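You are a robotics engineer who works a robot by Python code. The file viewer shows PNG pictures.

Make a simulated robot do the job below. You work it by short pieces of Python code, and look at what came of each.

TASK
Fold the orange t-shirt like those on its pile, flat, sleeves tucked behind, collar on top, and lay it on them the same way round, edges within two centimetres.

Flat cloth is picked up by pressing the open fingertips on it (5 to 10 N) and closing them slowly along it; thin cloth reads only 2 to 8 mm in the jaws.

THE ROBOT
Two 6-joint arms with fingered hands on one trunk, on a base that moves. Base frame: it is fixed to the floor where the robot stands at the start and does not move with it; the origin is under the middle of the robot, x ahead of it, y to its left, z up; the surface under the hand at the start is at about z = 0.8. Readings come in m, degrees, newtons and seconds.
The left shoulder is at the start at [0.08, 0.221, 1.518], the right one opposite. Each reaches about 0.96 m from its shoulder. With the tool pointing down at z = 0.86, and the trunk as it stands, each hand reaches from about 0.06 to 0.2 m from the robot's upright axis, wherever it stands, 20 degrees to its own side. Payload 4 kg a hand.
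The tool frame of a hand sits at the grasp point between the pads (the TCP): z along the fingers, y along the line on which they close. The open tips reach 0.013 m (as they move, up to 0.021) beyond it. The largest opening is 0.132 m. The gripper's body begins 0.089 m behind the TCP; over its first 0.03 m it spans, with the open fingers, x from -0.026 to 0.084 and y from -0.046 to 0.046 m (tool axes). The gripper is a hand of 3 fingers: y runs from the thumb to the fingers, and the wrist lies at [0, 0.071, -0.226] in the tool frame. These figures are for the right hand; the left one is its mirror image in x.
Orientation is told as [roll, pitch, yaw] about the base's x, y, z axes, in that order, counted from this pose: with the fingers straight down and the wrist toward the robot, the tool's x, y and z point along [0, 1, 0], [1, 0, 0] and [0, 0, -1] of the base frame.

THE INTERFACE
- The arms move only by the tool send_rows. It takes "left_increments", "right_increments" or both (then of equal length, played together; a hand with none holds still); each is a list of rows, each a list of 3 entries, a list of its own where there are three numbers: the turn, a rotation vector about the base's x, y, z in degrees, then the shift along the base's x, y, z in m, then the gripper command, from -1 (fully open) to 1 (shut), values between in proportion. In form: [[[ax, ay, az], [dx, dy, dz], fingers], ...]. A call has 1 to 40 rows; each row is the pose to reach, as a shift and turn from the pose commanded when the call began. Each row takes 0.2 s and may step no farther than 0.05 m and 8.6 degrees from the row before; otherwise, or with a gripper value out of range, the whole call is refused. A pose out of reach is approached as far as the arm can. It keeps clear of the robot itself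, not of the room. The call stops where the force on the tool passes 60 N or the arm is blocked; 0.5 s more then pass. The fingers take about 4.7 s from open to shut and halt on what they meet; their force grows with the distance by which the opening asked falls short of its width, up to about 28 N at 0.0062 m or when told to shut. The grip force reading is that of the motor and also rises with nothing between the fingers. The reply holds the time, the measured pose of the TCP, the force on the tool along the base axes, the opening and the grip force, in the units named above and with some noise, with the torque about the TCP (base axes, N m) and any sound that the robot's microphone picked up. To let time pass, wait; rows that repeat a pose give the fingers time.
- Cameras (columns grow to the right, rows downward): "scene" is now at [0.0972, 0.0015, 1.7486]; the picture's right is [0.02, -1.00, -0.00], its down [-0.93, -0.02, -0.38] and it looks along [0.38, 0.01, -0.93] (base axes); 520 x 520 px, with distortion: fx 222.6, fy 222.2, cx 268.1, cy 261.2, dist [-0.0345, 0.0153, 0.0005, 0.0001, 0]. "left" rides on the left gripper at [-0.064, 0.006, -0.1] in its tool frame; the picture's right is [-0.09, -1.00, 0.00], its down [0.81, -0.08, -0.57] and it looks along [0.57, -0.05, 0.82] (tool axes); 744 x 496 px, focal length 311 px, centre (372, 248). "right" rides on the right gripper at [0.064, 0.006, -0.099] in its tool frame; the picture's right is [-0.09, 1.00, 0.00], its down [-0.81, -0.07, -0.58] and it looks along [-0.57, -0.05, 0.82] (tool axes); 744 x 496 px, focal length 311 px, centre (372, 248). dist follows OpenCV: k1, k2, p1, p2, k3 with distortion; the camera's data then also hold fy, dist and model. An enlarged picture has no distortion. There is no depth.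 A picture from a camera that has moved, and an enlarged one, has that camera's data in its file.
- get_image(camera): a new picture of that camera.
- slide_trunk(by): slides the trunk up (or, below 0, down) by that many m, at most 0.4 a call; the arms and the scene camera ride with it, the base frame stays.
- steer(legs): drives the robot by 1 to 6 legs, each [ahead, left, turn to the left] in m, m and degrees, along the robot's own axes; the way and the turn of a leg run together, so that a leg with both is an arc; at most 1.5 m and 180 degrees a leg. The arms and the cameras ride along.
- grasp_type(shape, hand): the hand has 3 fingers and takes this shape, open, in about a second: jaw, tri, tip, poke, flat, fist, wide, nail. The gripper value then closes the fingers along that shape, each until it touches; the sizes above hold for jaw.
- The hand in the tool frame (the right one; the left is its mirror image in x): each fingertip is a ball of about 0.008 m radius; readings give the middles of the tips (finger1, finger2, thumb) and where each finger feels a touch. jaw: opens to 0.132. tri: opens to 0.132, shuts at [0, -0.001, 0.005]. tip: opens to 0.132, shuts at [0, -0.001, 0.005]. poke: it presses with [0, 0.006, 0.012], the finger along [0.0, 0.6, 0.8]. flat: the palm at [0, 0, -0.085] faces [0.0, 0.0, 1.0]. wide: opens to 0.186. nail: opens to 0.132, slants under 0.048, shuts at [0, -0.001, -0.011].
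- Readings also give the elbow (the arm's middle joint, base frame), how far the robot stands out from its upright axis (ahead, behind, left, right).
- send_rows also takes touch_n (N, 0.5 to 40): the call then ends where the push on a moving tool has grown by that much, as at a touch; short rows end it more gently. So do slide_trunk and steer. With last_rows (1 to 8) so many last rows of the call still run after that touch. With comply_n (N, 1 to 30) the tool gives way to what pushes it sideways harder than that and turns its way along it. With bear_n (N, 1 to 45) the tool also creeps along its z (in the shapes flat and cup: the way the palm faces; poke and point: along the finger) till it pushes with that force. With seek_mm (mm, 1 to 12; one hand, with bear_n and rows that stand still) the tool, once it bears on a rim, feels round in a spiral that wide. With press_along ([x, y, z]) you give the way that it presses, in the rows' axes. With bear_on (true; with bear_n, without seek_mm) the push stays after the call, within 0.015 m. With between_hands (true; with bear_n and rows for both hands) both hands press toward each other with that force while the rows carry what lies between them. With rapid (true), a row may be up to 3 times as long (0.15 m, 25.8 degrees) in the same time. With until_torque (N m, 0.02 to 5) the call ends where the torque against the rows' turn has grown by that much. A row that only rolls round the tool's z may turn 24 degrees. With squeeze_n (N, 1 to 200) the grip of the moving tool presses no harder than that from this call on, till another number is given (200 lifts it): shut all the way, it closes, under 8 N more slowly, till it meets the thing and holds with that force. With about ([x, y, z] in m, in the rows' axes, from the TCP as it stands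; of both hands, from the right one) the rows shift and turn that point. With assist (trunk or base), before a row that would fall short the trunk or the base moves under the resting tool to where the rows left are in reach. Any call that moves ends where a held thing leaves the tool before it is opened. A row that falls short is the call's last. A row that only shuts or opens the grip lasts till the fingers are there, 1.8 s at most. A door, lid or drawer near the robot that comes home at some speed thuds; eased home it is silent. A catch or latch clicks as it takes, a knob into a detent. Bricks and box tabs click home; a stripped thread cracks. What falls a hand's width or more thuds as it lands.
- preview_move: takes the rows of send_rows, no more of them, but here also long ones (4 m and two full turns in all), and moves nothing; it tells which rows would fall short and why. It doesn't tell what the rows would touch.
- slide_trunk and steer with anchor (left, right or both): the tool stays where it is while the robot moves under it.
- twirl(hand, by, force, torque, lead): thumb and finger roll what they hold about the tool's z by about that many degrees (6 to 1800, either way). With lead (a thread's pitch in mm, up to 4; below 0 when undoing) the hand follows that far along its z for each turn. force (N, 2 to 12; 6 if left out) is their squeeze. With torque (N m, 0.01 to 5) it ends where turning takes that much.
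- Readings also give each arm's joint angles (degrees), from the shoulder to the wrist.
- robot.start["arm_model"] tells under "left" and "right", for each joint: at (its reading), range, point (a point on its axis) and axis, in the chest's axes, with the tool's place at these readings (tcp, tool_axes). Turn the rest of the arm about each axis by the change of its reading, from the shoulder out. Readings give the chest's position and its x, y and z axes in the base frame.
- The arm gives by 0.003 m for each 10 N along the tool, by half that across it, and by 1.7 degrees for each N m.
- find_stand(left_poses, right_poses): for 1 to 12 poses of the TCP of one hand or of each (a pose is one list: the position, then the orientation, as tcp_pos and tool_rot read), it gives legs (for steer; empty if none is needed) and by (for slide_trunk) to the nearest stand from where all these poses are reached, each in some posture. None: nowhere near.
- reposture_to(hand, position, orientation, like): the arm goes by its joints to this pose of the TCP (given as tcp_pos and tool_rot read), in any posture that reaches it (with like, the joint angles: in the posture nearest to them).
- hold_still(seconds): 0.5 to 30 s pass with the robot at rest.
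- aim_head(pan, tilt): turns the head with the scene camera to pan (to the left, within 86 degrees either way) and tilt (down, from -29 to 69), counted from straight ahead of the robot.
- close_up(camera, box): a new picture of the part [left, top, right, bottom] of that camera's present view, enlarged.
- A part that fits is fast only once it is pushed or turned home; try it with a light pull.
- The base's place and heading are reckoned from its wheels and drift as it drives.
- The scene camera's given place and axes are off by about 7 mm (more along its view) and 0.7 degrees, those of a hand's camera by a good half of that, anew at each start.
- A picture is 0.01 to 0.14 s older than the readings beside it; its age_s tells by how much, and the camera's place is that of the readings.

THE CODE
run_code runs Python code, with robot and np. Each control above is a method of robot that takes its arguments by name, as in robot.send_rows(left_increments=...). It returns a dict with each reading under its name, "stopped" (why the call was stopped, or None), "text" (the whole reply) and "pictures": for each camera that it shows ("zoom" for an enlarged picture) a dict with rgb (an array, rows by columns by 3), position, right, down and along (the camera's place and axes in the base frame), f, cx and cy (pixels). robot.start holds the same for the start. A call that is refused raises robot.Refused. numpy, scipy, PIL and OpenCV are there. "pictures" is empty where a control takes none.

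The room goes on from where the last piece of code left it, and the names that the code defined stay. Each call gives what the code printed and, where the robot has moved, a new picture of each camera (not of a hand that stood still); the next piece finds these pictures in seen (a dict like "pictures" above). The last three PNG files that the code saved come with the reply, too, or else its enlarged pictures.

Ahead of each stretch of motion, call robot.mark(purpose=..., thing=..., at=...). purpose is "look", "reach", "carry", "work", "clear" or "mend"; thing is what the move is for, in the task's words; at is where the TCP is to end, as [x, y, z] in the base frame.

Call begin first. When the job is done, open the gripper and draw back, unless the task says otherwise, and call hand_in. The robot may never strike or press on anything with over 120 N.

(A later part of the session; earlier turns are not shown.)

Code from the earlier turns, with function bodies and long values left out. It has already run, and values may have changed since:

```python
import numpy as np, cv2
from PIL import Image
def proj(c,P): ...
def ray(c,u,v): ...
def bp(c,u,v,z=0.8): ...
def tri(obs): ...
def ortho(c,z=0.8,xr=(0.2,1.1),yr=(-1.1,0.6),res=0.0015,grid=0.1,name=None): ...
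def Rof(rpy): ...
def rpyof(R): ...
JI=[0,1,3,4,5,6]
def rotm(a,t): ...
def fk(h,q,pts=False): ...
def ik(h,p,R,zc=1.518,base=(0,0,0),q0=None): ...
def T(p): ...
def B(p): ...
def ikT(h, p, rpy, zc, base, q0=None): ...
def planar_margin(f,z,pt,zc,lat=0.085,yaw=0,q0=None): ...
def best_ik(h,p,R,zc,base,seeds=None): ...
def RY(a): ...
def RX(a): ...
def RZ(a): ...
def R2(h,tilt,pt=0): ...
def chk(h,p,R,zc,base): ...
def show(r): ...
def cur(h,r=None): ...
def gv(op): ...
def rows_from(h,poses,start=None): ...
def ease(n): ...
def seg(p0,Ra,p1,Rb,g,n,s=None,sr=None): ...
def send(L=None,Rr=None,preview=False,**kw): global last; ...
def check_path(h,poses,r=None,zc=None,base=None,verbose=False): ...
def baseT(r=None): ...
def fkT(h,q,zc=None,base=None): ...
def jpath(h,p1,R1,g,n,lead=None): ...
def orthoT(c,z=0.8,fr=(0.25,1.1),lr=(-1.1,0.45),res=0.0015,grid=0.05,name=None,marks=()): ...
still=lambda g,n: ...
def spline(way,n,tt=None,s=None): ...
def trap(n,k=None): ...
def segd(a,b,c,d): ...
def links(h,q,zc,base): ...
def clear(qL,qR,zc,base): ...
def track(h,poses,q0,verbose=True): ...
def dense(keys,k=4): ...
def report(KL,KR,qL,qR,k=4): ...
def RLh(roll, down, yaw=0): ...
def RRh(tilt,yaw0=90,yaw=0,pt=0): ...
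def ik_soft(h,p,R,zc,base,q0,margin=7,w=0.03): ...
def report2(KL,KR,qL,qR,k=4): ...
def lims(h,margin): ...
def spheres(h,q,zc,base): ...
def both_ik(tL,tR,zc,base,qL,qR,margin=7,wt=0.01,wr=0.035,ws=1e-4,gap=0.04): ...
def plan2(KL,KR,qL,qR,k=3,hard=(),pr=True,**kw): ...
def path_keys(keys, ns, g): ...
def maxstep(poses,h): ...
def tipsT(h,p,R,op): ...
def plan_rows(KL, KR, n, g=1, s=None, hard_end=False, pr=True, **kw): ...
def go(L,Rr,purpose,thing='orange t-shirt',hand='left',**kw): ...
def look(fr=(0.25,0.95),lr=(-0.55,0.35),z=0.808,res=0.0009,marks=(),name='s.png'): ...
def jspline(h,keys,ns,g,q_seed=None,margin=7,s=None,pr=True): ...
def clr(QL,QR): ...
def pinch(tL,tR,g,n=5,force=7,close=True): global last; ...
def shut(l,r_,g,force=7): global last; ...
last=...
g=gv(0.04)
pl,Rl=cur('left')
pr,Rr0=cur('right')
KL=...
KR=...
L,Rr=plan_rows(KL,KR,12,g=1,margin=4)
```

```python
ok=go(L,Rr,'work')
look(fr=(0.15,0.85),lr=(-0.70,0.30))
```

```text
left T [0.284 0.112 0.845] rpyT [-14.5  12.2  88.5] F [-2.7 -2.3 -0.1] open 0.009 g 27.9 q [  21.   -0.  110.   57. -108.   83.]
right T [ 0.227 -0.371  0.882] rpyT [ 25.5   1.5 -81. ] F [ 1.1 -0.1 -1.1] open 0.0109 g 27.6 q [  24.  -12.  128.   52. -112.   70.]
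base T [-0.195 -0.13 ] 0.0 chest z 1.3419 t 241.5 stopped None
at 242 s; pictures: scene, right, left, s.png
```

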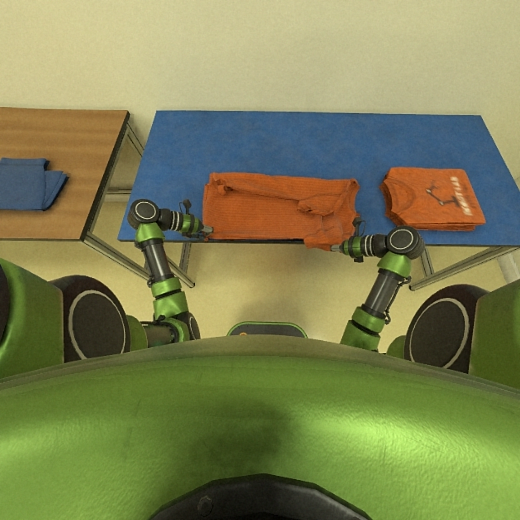

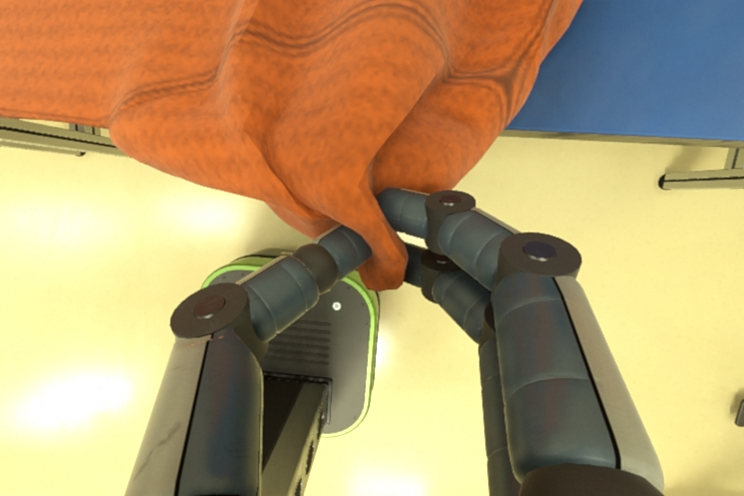

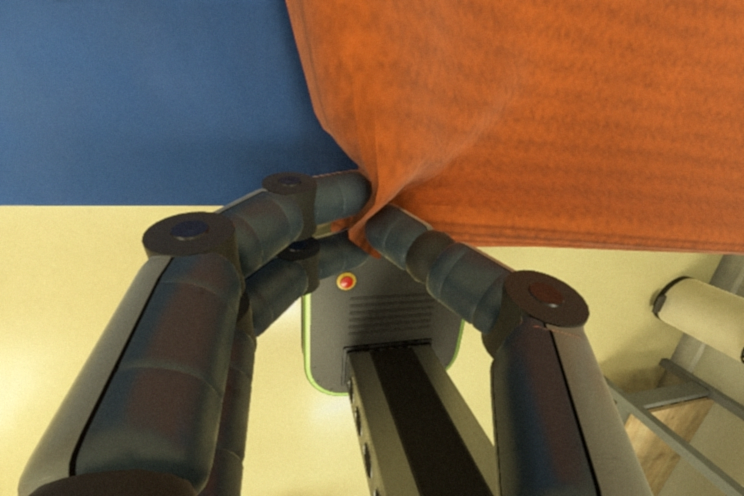

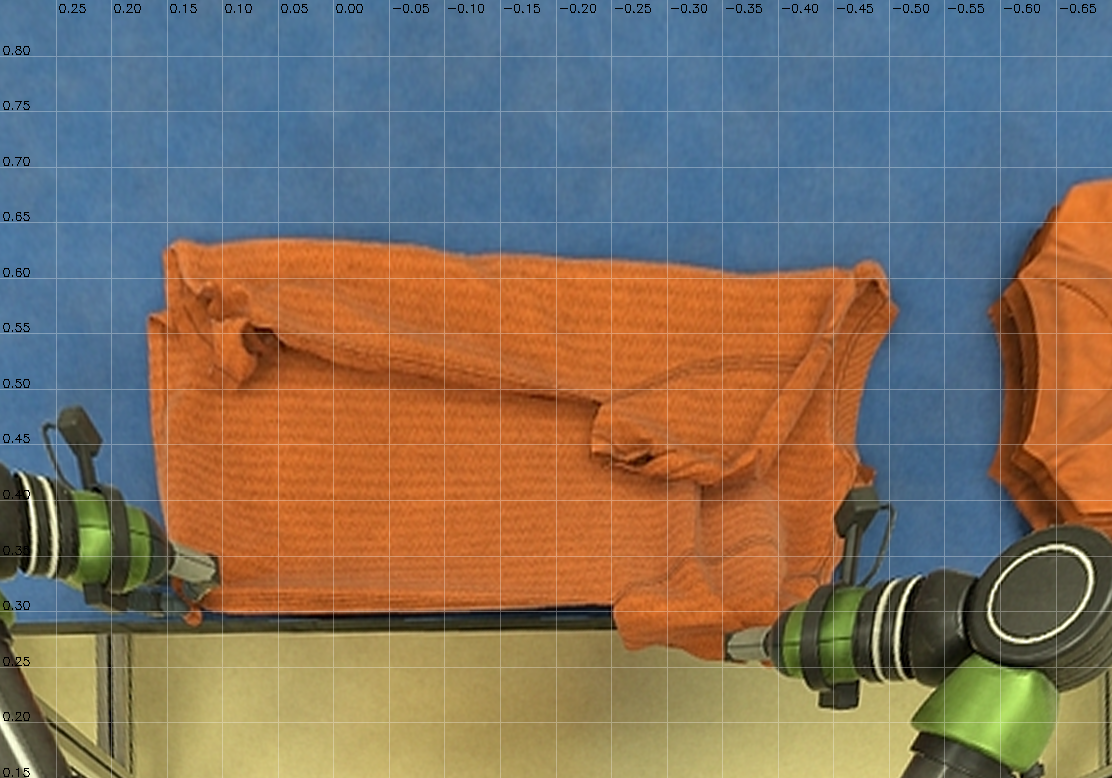

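```python
Z1=look(fr=(0.2,0.68),lr=(-0.58,-0.12),res=0.0005,name='a.png')
im=orthoT(seen['right'],0.815,(0.2,0.68),(-0.58,-0.12),0.0005,name='b.png')
im=orthoT(seen['left'],0.81,(0.2,0.68),(-0.2,0.26),0.0005,name='c.png')
```

```text
at 242 s; pictures: a.png, b.png, c.png
```

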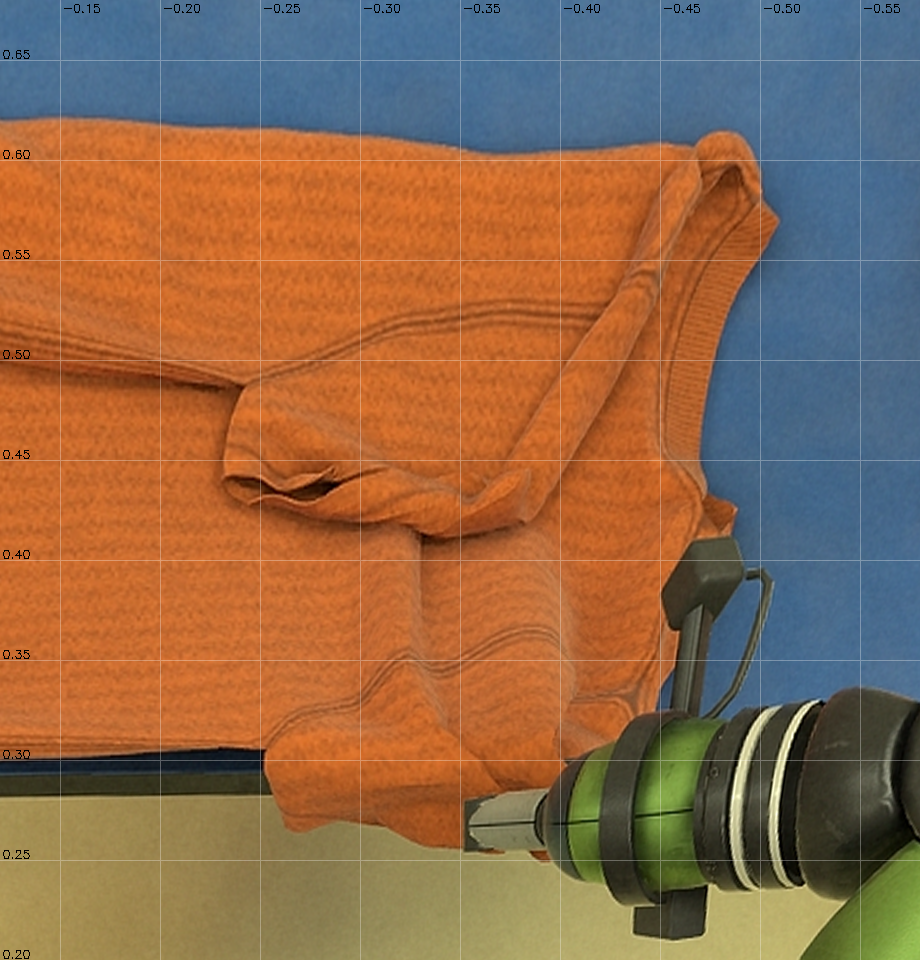

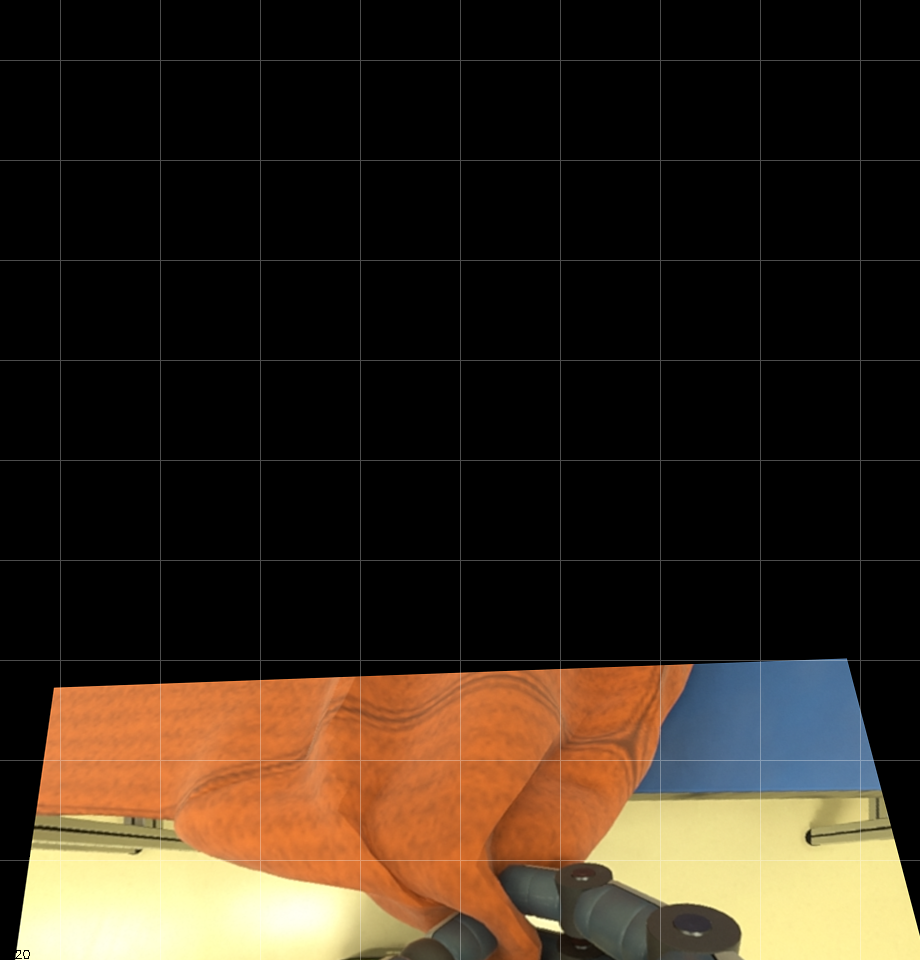

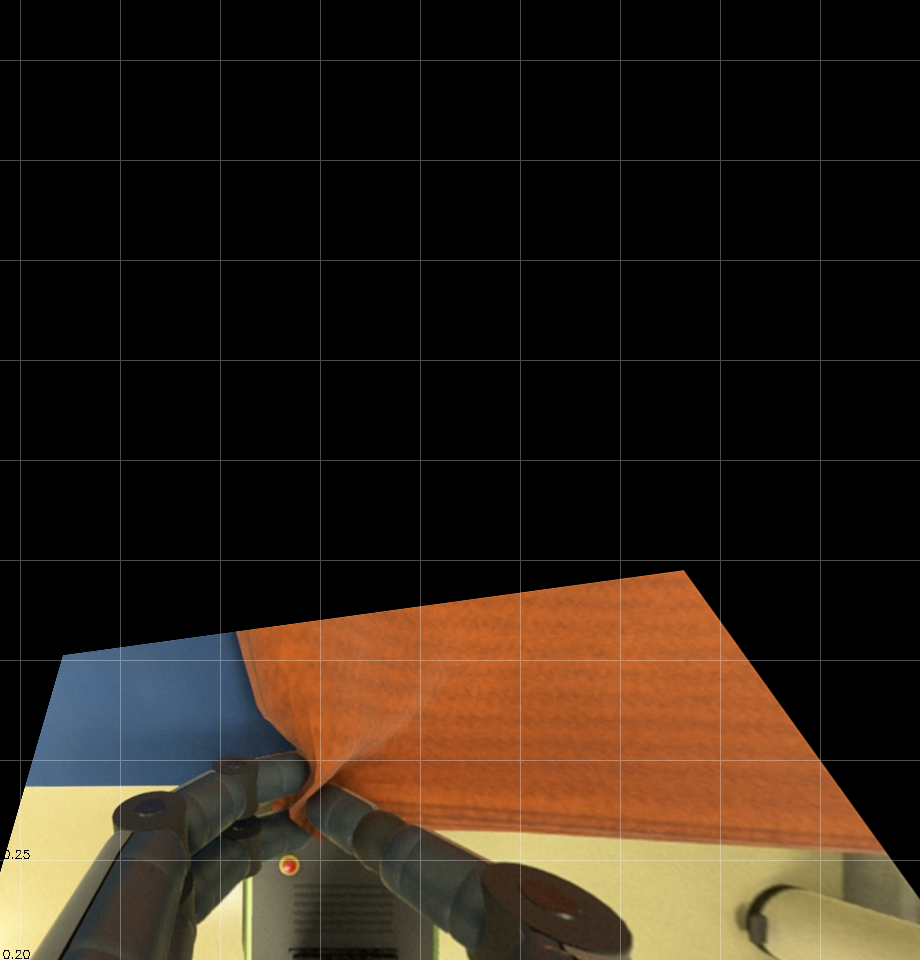

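```python
pl,Rl=cur('left');pr,Rr0=cur('right')
KL=[(pl,Rl),(np.array([0.312,0.114,0.878]),RY(-14)@RRh(-14,92)),(np.array([0.355,0.115,0.892]),RY(-10)@RRh(-16,92)),(np.array([0.393,0.115,0.868]),RY(-3)@RRh(-16,92)),(np.array([0.420,0.115,0.840]),RY(4)@RRh(-16,92))]
KR=[(pr,Rr0),(np.array([0.275,-0.378,0.926]),RY(-26)@RRh(16,-82)),(np.array([0.337,-0.381,0.945]),RY(-22)@RRh(20,-82)),(np.array([0.398,-0.381,0.900]),RY(-10)@RRh(22,-82)),(np.array([0.445,-0.380,0.852]),RY(0)@RRh(22,-82))]
L,Rr=plan_rows(KL,KR,16,g=1,margin=4)
ok=go(L,Rr,'work')
if ok: look(fr=(0.22,0.72),lr=(-0.60,0.25),res=0.0008)
```

```text
e0.0005 aa0.348 tt0.010 zmin0.862 dev [1. 0. 0.] [14.  4.  3.] end [  16.   31.   65.   56. -107.   91.] [  17.   36.   56.   59. -111.   77.] (np.float64(0.016), np.float64(2.2)) (np.float64(0.024), np.float64(4.5))
left T [0.42  0.115 0.839] rpyT [ 4.3 15.3 93.2] F [-3.5 -3.5  0.4] open 0.009 g 27.9 q [  15.   30.   68.   56. -107.   92.]
right T [ 0.445 -0.38   0.852] rpyT [  3.6  20.1 -81.9] F [-0.3 -0.1 -1.3] open 0.0101 g 28.5 q [  17.   36.   58.   59. -111.   78.]
base T [-0.195 -0.13 ] 0.0 chest z 1.3419 t 245.8 stopped None
at 246 s; pictures: scene, right, left, s.png
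```

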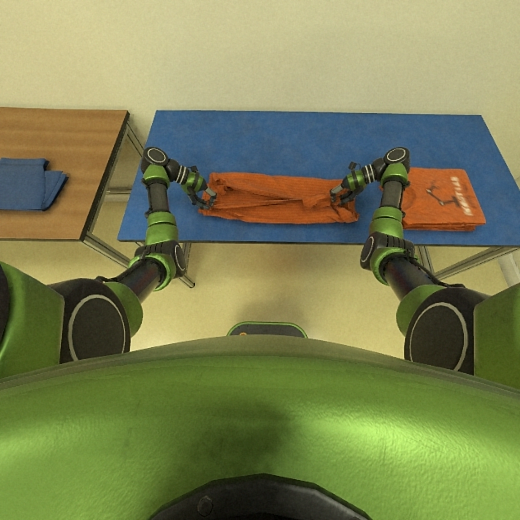

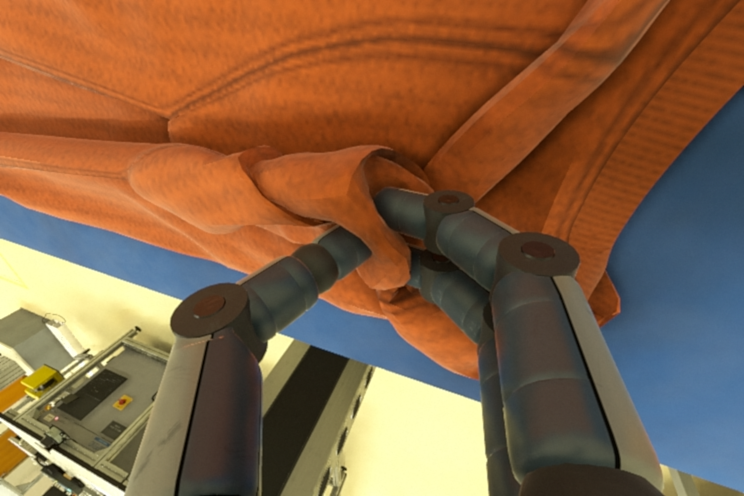

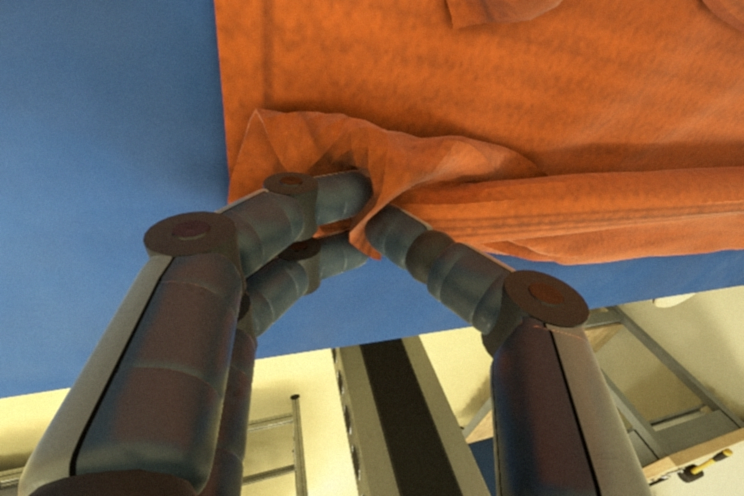

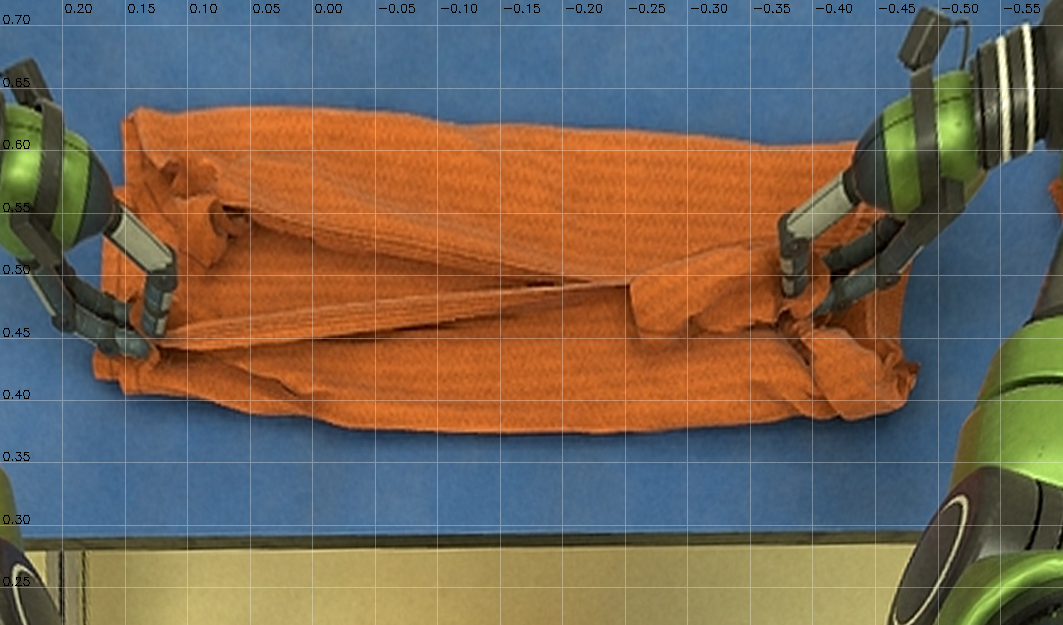

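```python
Z1=look(fr=(0.33,0.68),lr=(-0.20,0.22),res=0.0004,name='a.png')
Z2=look(fr=(0.33,0.68),lr=(-0.56,-0.14),res=0.0004,name='b.png')
a=orthoT(seen['left'],0.81,(0.33,0.68),(-0.20,0.22),0.0007);b=orthoT(seen['right'],0.815,(0.33,0.68),(-0.56,-0.14),0.0007)
Image.fromarray(np.hstack([a,b])).save('c.png')
```

```text
at 246 s; pictures: a.png, b.png, c.png
```

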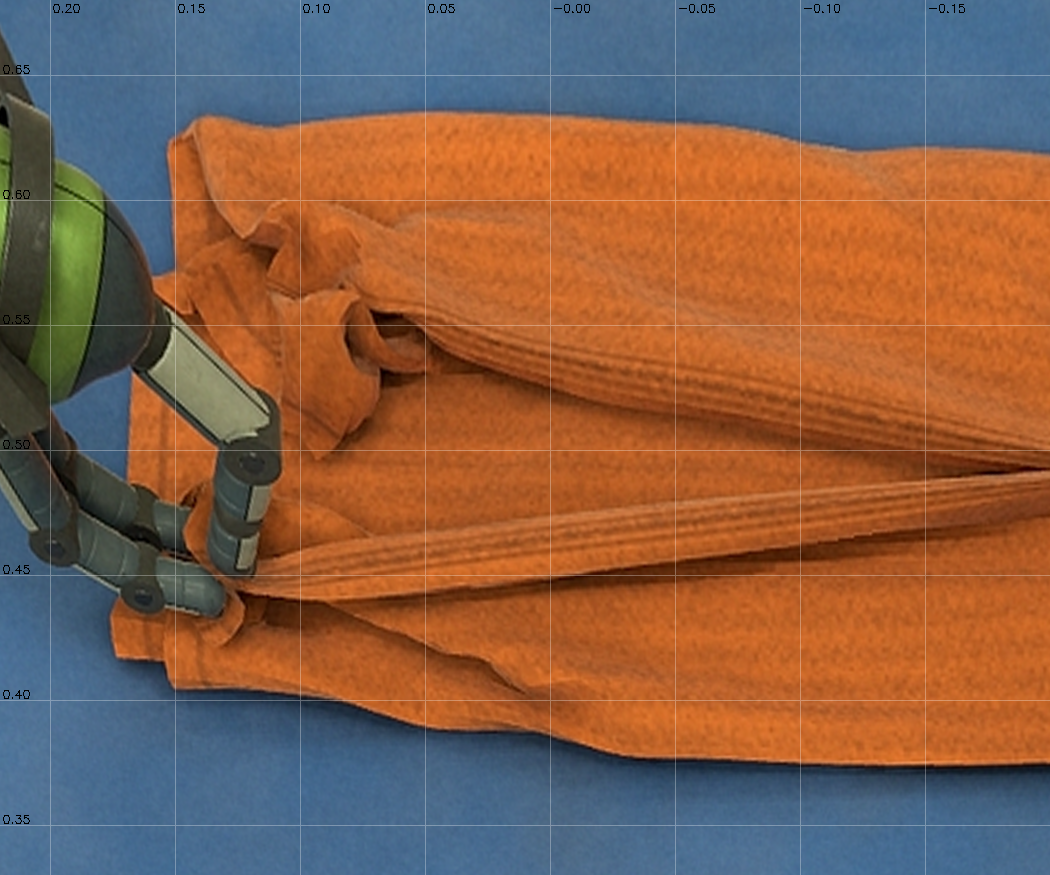

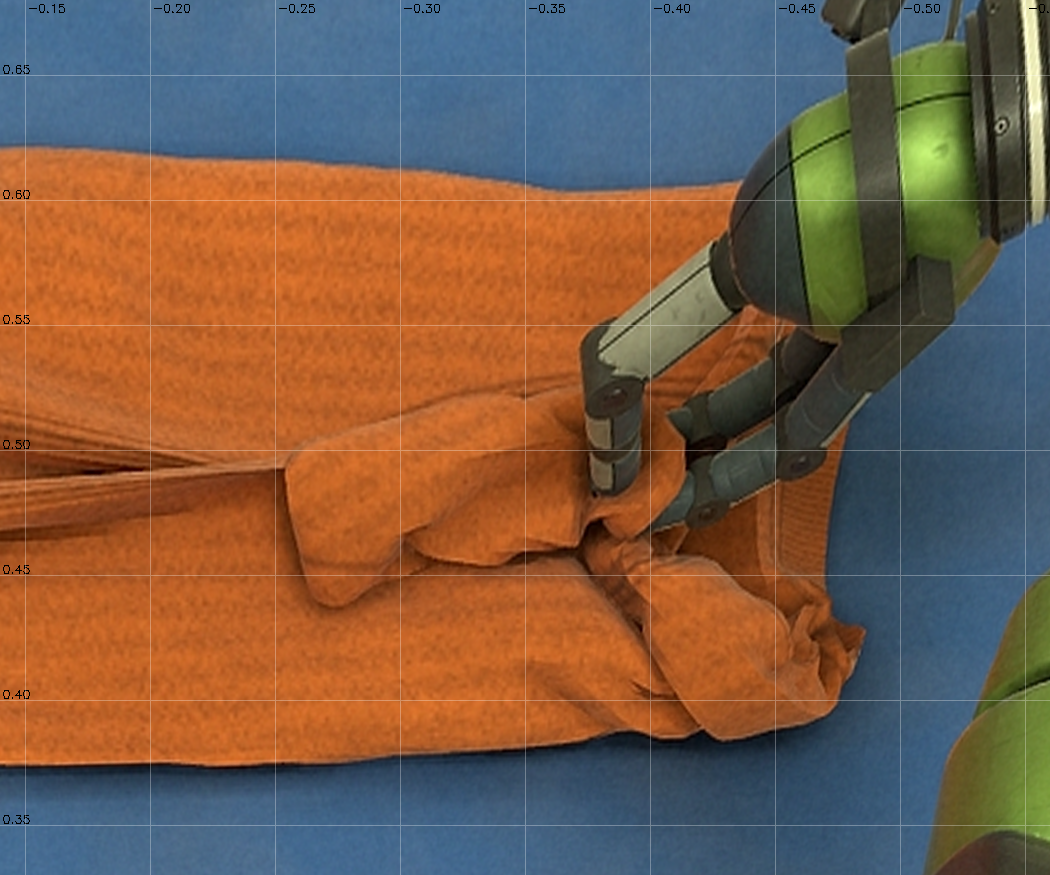

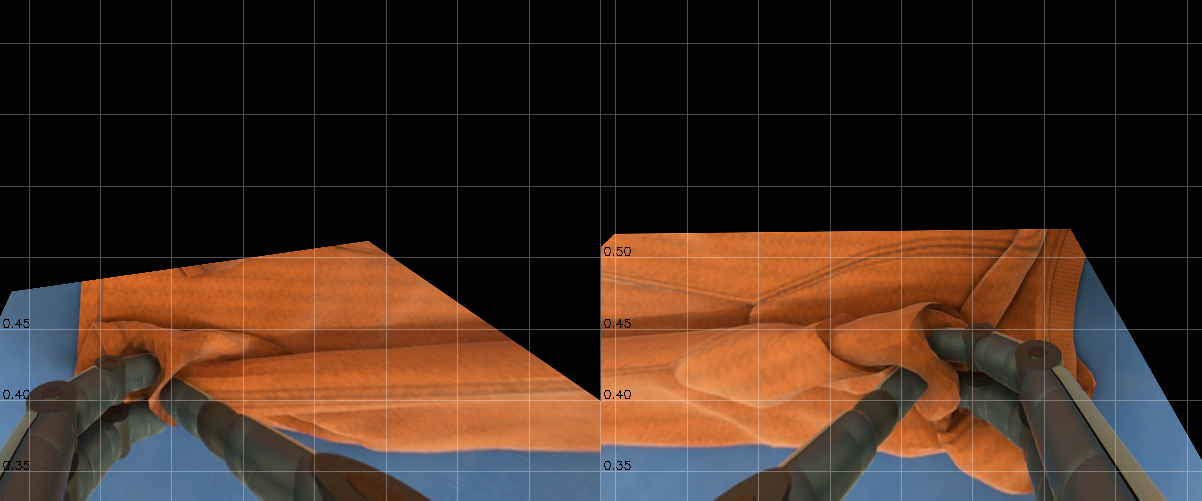

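```python
print(lims('left',0),lims('right',0))
zc=last['chest position'][2];b=baseT()
qL=np.array(last['left_joint angles'])[JI];qR=np.array(last['right_joint angles'])[JI]
for tilt in (20,35,50):
  for yaw in (120,150,175):
    for (pL,pR) in (([0.35,0.115,0.89],[0.335,-0.38,0.94]),([0.42,0.115,0.85],[0.44,-0.38,0.86])):
        o=both_ik((np.array(pL),RRh(-tilt,yaw),5),(np.array(pR),RRh(tilt,-yaw),5),zc,b,qL,qR,margin=3)
        print(tilt,yaw,pL[0],'e%.4f'%o['e'],o['dL'].round(0),o['dR'].round(0),o['qL'].round(0),o['qR'].round(0),'zmin%.3f tt%.3f'%(o['zmin'],o['tt']))
```

```text
(array([-107.,  -66.,   22., -164., -115., -172.]), array([107., 124., 147., 164., 115., 172.])) (array([-107.,  -66.,   22., -164., -115., -172.]), array([107., 124., 147., 164., 115., 172.]))
20 120 0.35 e0.0002 [0. 0. 0.] [ 0. -0. -0.] [  20.   14.   98.   59. -100.  122.] [  21.   15.  105.   62. -105.  129.] zmin0.911 tt0.132
20 120 0.42 e0.0001 [0. 0. 0.] [ 0. -0. -0.] [ 18.  23.  78.  58. -92. 113.] [ 17.  27.  74.  58. -92. 113.] zmin0.871 tt0.174
20 150 0.35 e0.0002 [-0.  0.  0.] [-0. -0. -0.] [ 18.  10. 105.  45. -87. 147.] [ 20.  11. 113.  46. -94. 153.] zmin0.911 tt0.108
20 150 0.42 e0.0001 [-0.  0.  0.] [-0. -0. -0.] [ 16.  18.  87.  45. -78. 142.] [ 16.  22.  83.  45. -78. 142.] zmin0.871 tt0.147
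20 175 0.35 e0.0046 [4. 0. 2.] [11.  0. -3.] [ 16.   5. 111.  31. -77. 169.] [ 19.   2. 121.  34. -78. 169.] zmin0.909 tt0.070
20 175 0.42 e0.0003 [-0.  0.  0.] [-1. -0. -0.] [ 13.  17.  91.  28. -72. 169.] [ 13.  20.  88.  28. -72. 169.] zmin0.871 tt0.133
35 120 0.35 e0.0002 [-0.  0.  0.] [-0. -0. -0.] [  25.   16.   89.   74. -100.  120.] [  27.   15.   98.   76. -103.  128.] zmin0.902 tt0.145
35 120 0.42 e0.0001 [-0.  0.  0.] [-0. -0. -0.] [ 22.  26.  67.  72. -93. 109.] [ 22.  30.  62.  72. -93. 109.] zmin0.862 tt0.195
35 150 0.35 e0.0002 [-0.  0.  0.] [-0. -0. -0.] [ 24.  11.  98.  60. -86. 147.] [ 26.  12. 106.  61. -92. 153.] zmin0.902 tt0.120
35 150 0.42 e0.0001 [-0.  0.  0.] [-0. -0. -0.] [ 21.  20.  78.  61. -78. 139.] [ 21.  24.  74.  61. -78. 139.] zmin0.862 tt0.165
35 175 0.35 e0.0053 [3. 0. 2.] [14. -0. -4.] [ 23.   7. 104.  47. -78. 169.] [ 26.   1. 116.  51. -74. 169.] zmin0.900 tt0.070
35 175 0.42 e0.0002 [-1.  0.  0.] [-1. -0. -0.] [ 19.  18.  84.  45. -72. 167.] [ 19.  22.  80.  44. -72. 167.] zmin0.862 tt0.150
50 120 0.35 e0.0002 [-0.  0.  0.] [-0. -0. -0.] [  29.   17.   78.   87. -100.  117.] [  30.   16.   88.   89. -102.  126.] zmin0.890 tt0.153
50 120 0.42 e0.0000 [-0. -0.  0.] [-0.  0. -0.] [ 25.  30.  51.  85. -96. 104.] [ 25.  35.  45.  85. -95. 102.] zmin0.850 tt0.221
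50 150 0.35 e0.0002 [-0.  0.  0.] [-0. -0. -0.] [ 28.  13.  88.  75. -86. 145.] [ 30.  12.  97.  75. -90. 153.] zmin0.878 tt0.131
50 150 0.42 e0.0001 [-0.  0.  0.] [-0. -0. -0.] [ 25.  23.  66.  76. -80. 135.] [ 24.  27.  61.  76. -79. 134.] zmin0.838 tt0.186
50 175 0.35 e0.0062 [1. 0. 1.] [13. -0. -5.] [ 27.  10.  94.  60. -80. 169.] [ 31.   2. 108.  65. -74. 169.] zmin0.871 tt0.078
50 175 0.42 e0.0002 [-1.  0.  0.] [-1. -0. -0.] [ 23.  20.  74.  60. -73. 163.] [ 23.  24.  70.  60. -72. 163.] zmin0.832 tt0.168
at 246 s; pictures: none, as the robot has not moved
```

```python
pl,Rl=cur('left');pr,Rr0=cur('right')
KL=[(pl,Rl),(np.array([0.385,0.115,0.872]),RY(-3)@RRh(-16,94)),(np.array([0.335,0.115,0.878]),RY(-10)@RRh(-16,96)),(np.array([0.287,0.115,0.848]),RY(-14)@RRh(-18,100))]
KR=[(pr,Rr0),(np.array([0.385,-0.381,0.905]),RY(-10)@RRh(21,-84)),(np.array([0.305,-0.383,0.922]),RY(-20)@RRh(20,-86)),(np.array([0.228,-0.384,0.880]),RY(-24)@RRh(20,-88))]
L,Rr=plan_rows(KL,KR,13,g=1,margin=4)
ok=go(L,Rr,'mend')
if ok: look(fr=(0.2,0.70),lr=(-0.60,0.25),res=0.0008)
```

```text
e0.0010 aa0.348 tt0.009 zmin0.865 dev [1. 0. 0.] [13.  4.  3.] end [  25.    1.  106.   63. -106.   89.] [  29.  -11.  125.   58. -111.   73.] (np.float64(0.016), np.float64(2.0)) (np.float64(0.025), np.float64(4.5))
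left T [0.287 0.115 0.849] rpyT [-11.2  19.8  95.8] F [-3.4 -4.4  0.4] open 0.009 g 28.0 q [  25.    0.  107.   64. -106.   89.]
right T [ 0.228 -0.383  0.881] rpyT [ 25.5   8.  -85.1] F [ 0.9  0.9 -0.9] open 0.0101 g 28.0 q [  29.  -11.  126.   58. -112.   73.]
base T [-0.195 -0.13 ] 0.0 chest z 1.3419 t 248.8 stopped None
at 249 s; pictures: scene, right, left, s.png
```

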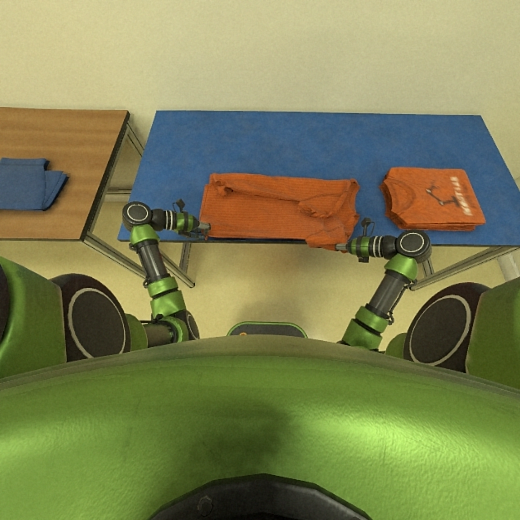

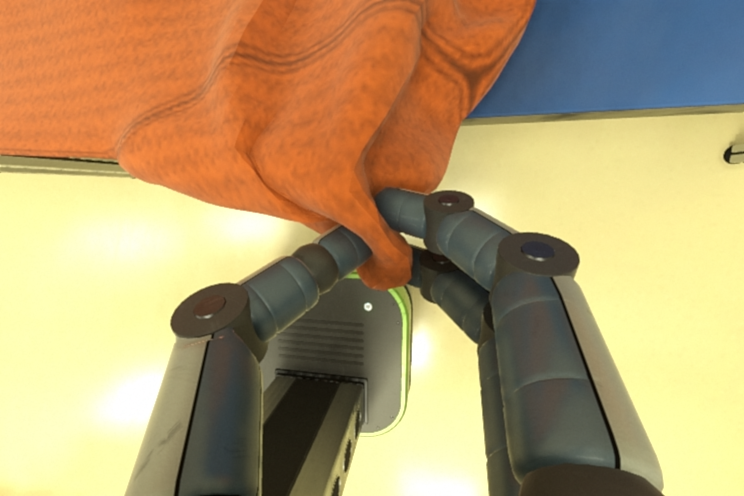

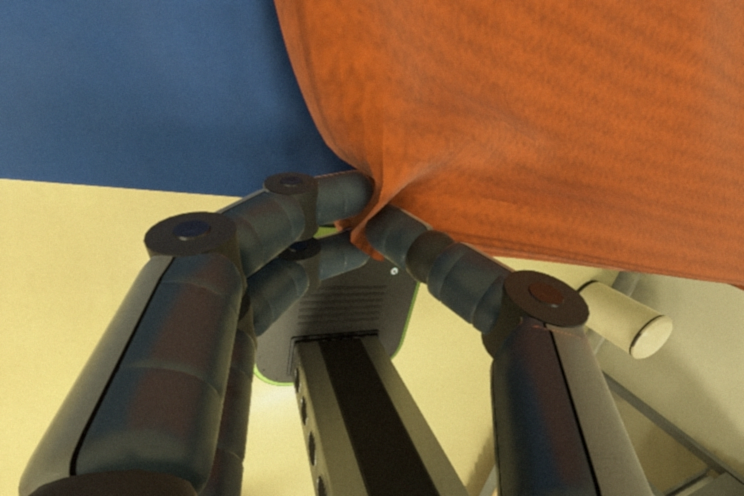

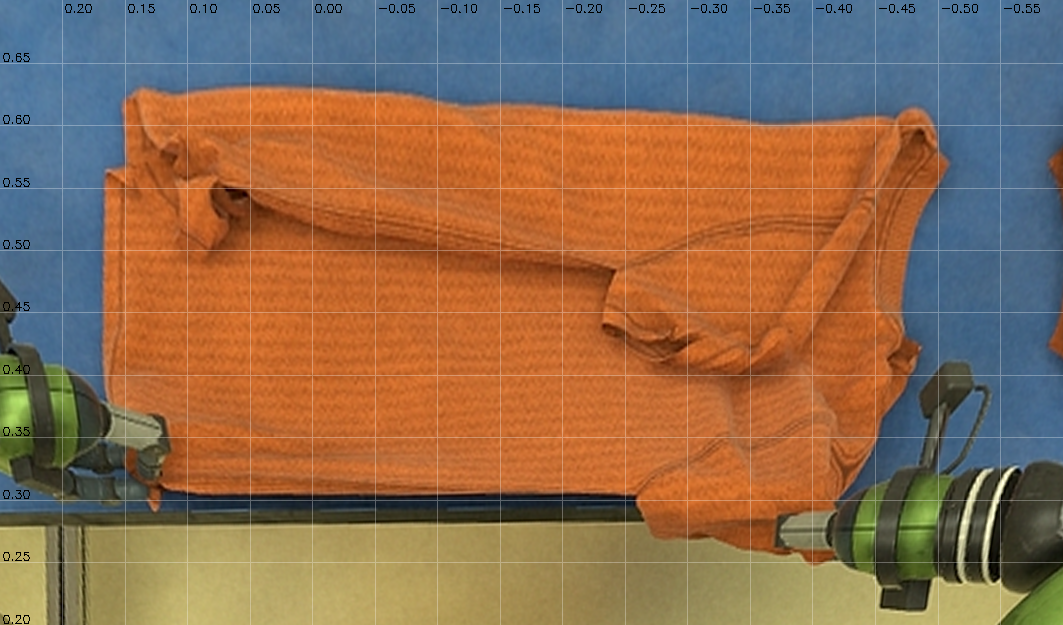

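```python
pl,Rl=cur('left');pr,Rr0=cur('right')
KL=[(pl,Rl),(np.array([0.305,0.113,0.868]),RY(-8)@RRh(-28,125)),(np.array([0.338,0.111,0.877]),RY(6)@RRh(-35,150)),(np.array([0.385,0.110,0.858]),RY(24)@RRh(-35,156))]
KR=[(pr,Rr0),(np.array([0.265,-0.382,0.910]),RY(-14)@RRh(26,-108)),(np.array([0.325,-0.380,0.918]),RY(2)@RRh(32,-132)),(np.array([0.397,-0.378,0.880]),RY(20)@RRh(32,-140))]
L,Rr=plan_rows(KL,KR,17,g=1,margin=4)
print(send(L,Rr,preview=True))
for p,R,g_ in L[::4]+[L[-1]]: print(p.round(3),(p+R@np.array([-0.064,0.006,-0.1])).round(3))
for p,R,g_ in Rr[::4]+[Rr[-1]]: print(p.round(3),(p+R@np.array([0.064,0.006,-0.1])).round(3))
```

```text
e0.0002 aa0.350 tt0.011 zmin0.861 dev [2. 0. 0.] [2. 0. 0.] end [ 19.  25.  75.  47. -89. 164.] [ 20.  27.  74.  56. -93. 148.] (np.float64(0.014), np.float64(6.6)) (np.float64(0.022), np.float64(6.9))
every row is in reach
left fingertips at the last pose, as now bent (base frame): [[0.35, 0.187, 0.849], [0.351, 0.169, 0.865], [0.365, 0.176, 0.856]]
right fingertips at the last pose, as now bent (base frame): [[0.458, -0.311, 0.869], [0.446, -0.296, 0.884], [0.464, -0.295, 0.88]]
[0.288 0.115 0.849] [0.327 0.164 0.951]
[0.299 0.114 0.864] [0.34  0.188 0.948]
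[0.319 0.112 0.874] [0.355 0.208 0.933]
[0.352 0.111 0.873] [0.383 0.218 0.915]
[0.385 0.11  0.858] [0.421 0.218 0.893]
[0.385 0.11  0.858] [0.421 0.218 0.893]
[ 0.229 -0.383  0.882] [ 0.247 -0.405  0.998]
[ 0.253 -0.382  0.905] [ 0.287 -0.434  1.006]
[ 0.291 -0.381  0.916] [ 0.336 -0.462  0.99 ]
[ 0.348 -0.379  0.911] [ 0.395 -0.476  0.962]
[ 0.397 -0.378  0.88 ] [ 0.449 -0.477  0.921]
[ 0.397 -0.378  0.88 ] [ 0.449 -0.477  0.921]
at 253 s; pictures: scene
```

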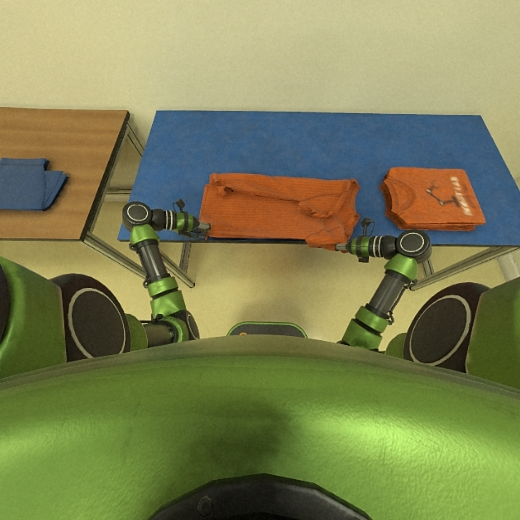

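```python
ok=go(L,Rr,'work')
if ok: look(fr=(0.25,0.70),lr=(-0.60,0.25),res=0.0008)
```

```text
left T [0.384 0.11  0.858] rpyT [ 40.2  -8.2 161. ] F [-3.3 -2.9 -0.1] open 0.0086 g 28.1 q [ 18.  24.  77.  47. -89. 164.]
right T [ 0.397 -0.378  0.879] rpyT [ -37.1    4.3 -147.3] F [-0.3  0.1 -1.9] open 0.0086 g 28.3 q [ 20.  27.  74.  56. -94. 148.]
base T [-0.195 -0.13 ] 0.0 chest z 1.3419 t 258.2 stopped None
at 258 s; pictures: scene, right, left, s.png
```

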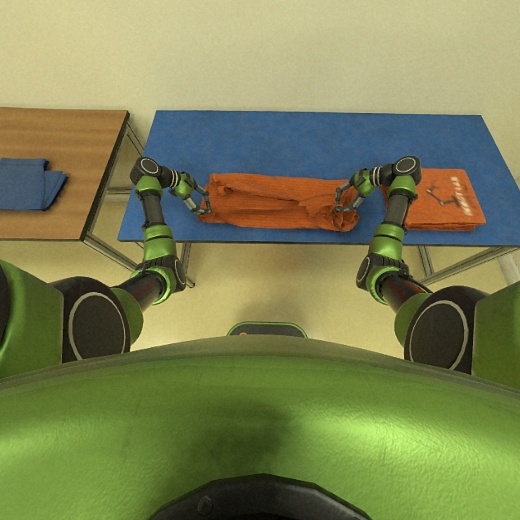

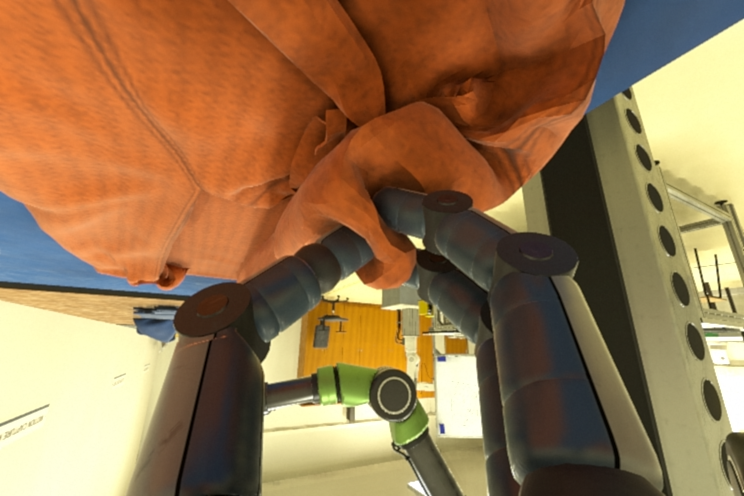

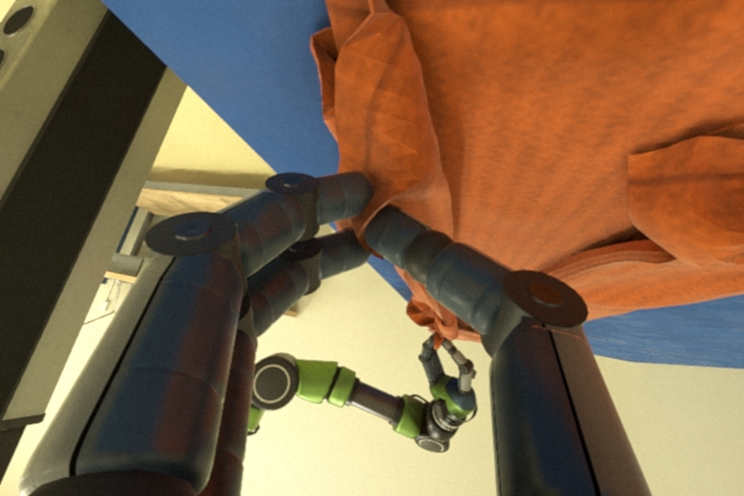

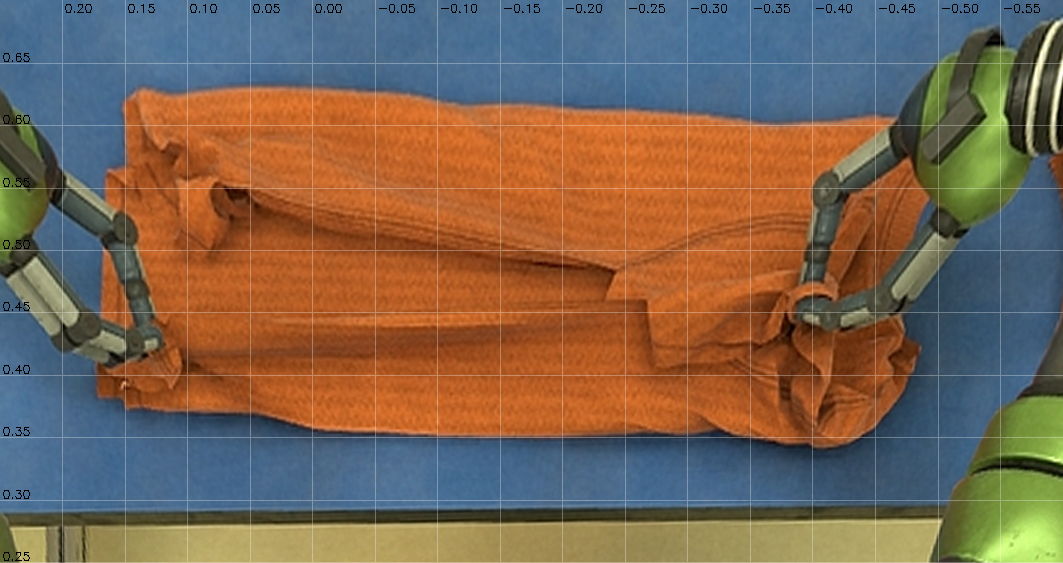

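```python
Z1=look(fr=(0.31,0.66),lr=(-0.20,0.22),res=0.0004,name='a.png')
Z2=look(fr=(0.31,0.66),lr=(-0.56,-0.14),res=0.0004,name='b.png')
```

```text
at 259 s; pictures: a.png, b.png
```

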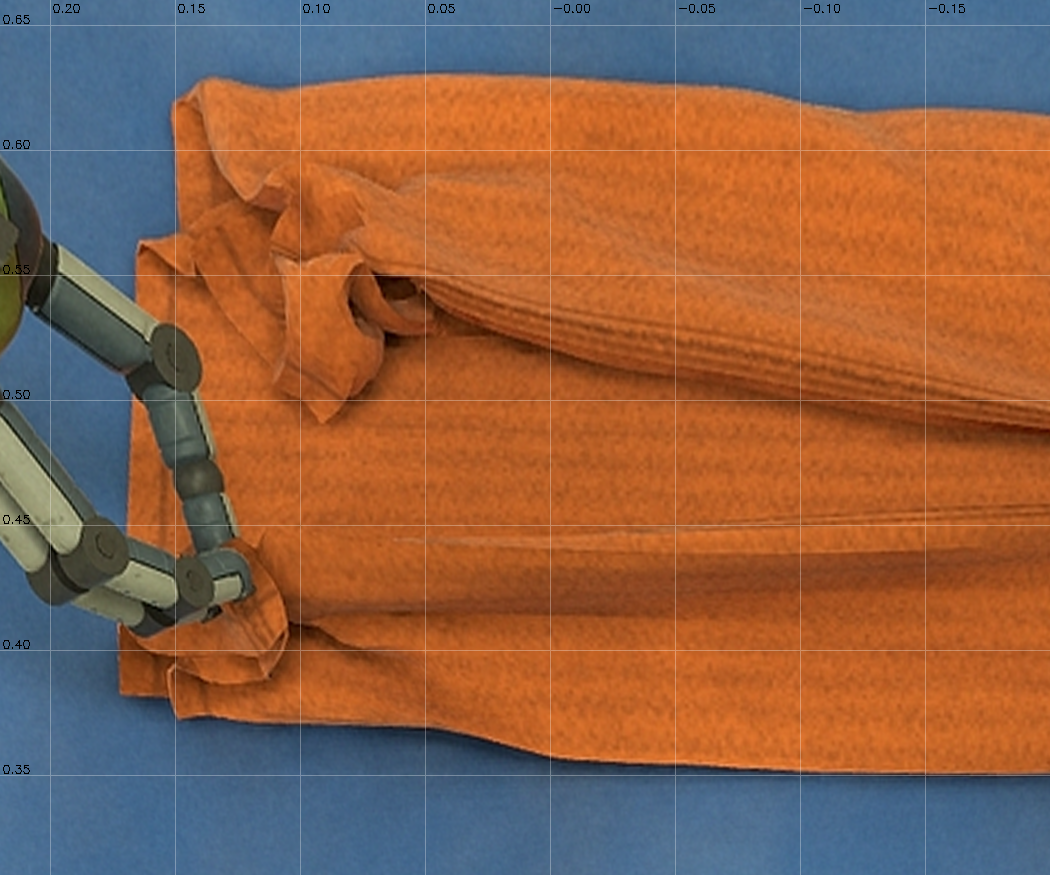

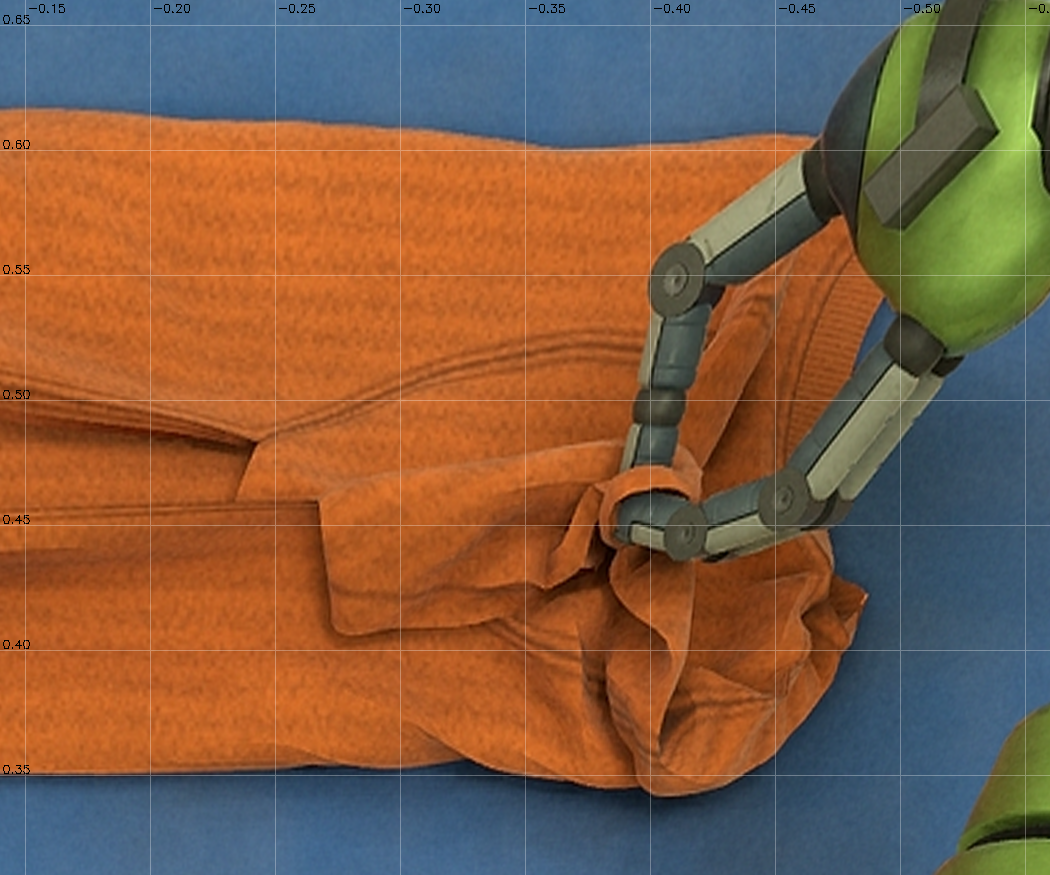

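```python
pl,Rl=cur('left');pr,Rr0=cur('right')
KL=[(pl,Rl),(np.array([0.405,0.112,0.848]),Rl),(np.array([0.422,0.114,0.833]),Rl)]
KR=[(pr,Rr0),(np.array([0.425,-0.381,0.867]),RY(22)@RRh(32,-135)),(np.array([0.447,-0.384,0.848]),RY(24)@RRh(32,-130))]
L,Rr=plan_rows(KL,KR,6,g=1,margin=4)
ok=go(L,Rr,'work')
if ok:
    Z1=look(fr=(0.31,0.66),lr=(-0.20,0.22),res=0.0004,name='a.png')
    Z2=look(fr=(0.31,0.66),lr=(-0.56,-0.14),res=0.0004,name='b.png')
```

```text
e0.0001 aa0.476 tt0.185 zmin0.837 dev [1. 0. 0.] [3. 0. 0.] end [ 18.  31.  61.  47. -82. 158.] [ 19.  42.  42.  60. -89. 129.] (np.float64(0.01), np.float64(0.4)) (np.float64(0.013), np.float64(1.8))
left T [0.422 0.114 0.833] rpyT [ 40.4  -7.8 161.8] F [-3.3 -3.6 -0.1] open 0.0086 g 27.6 q [ 18.  30.  63.  48. -83. 159.]
right T [ 0.447 -0.384  0.848] rpyT [ -38.5    7.7 -141. ] F [-0.6  0.3 -2.3] open 0.0086 g 27.8 q [ 20.  41.  44.  60. -89. 130.]
base T [-0.195 -0.13 ] 0.0 chest z 1.3419 t 260.7 stopped None
at 261 s; pictures: scene, right, left, a.png, b.png
```

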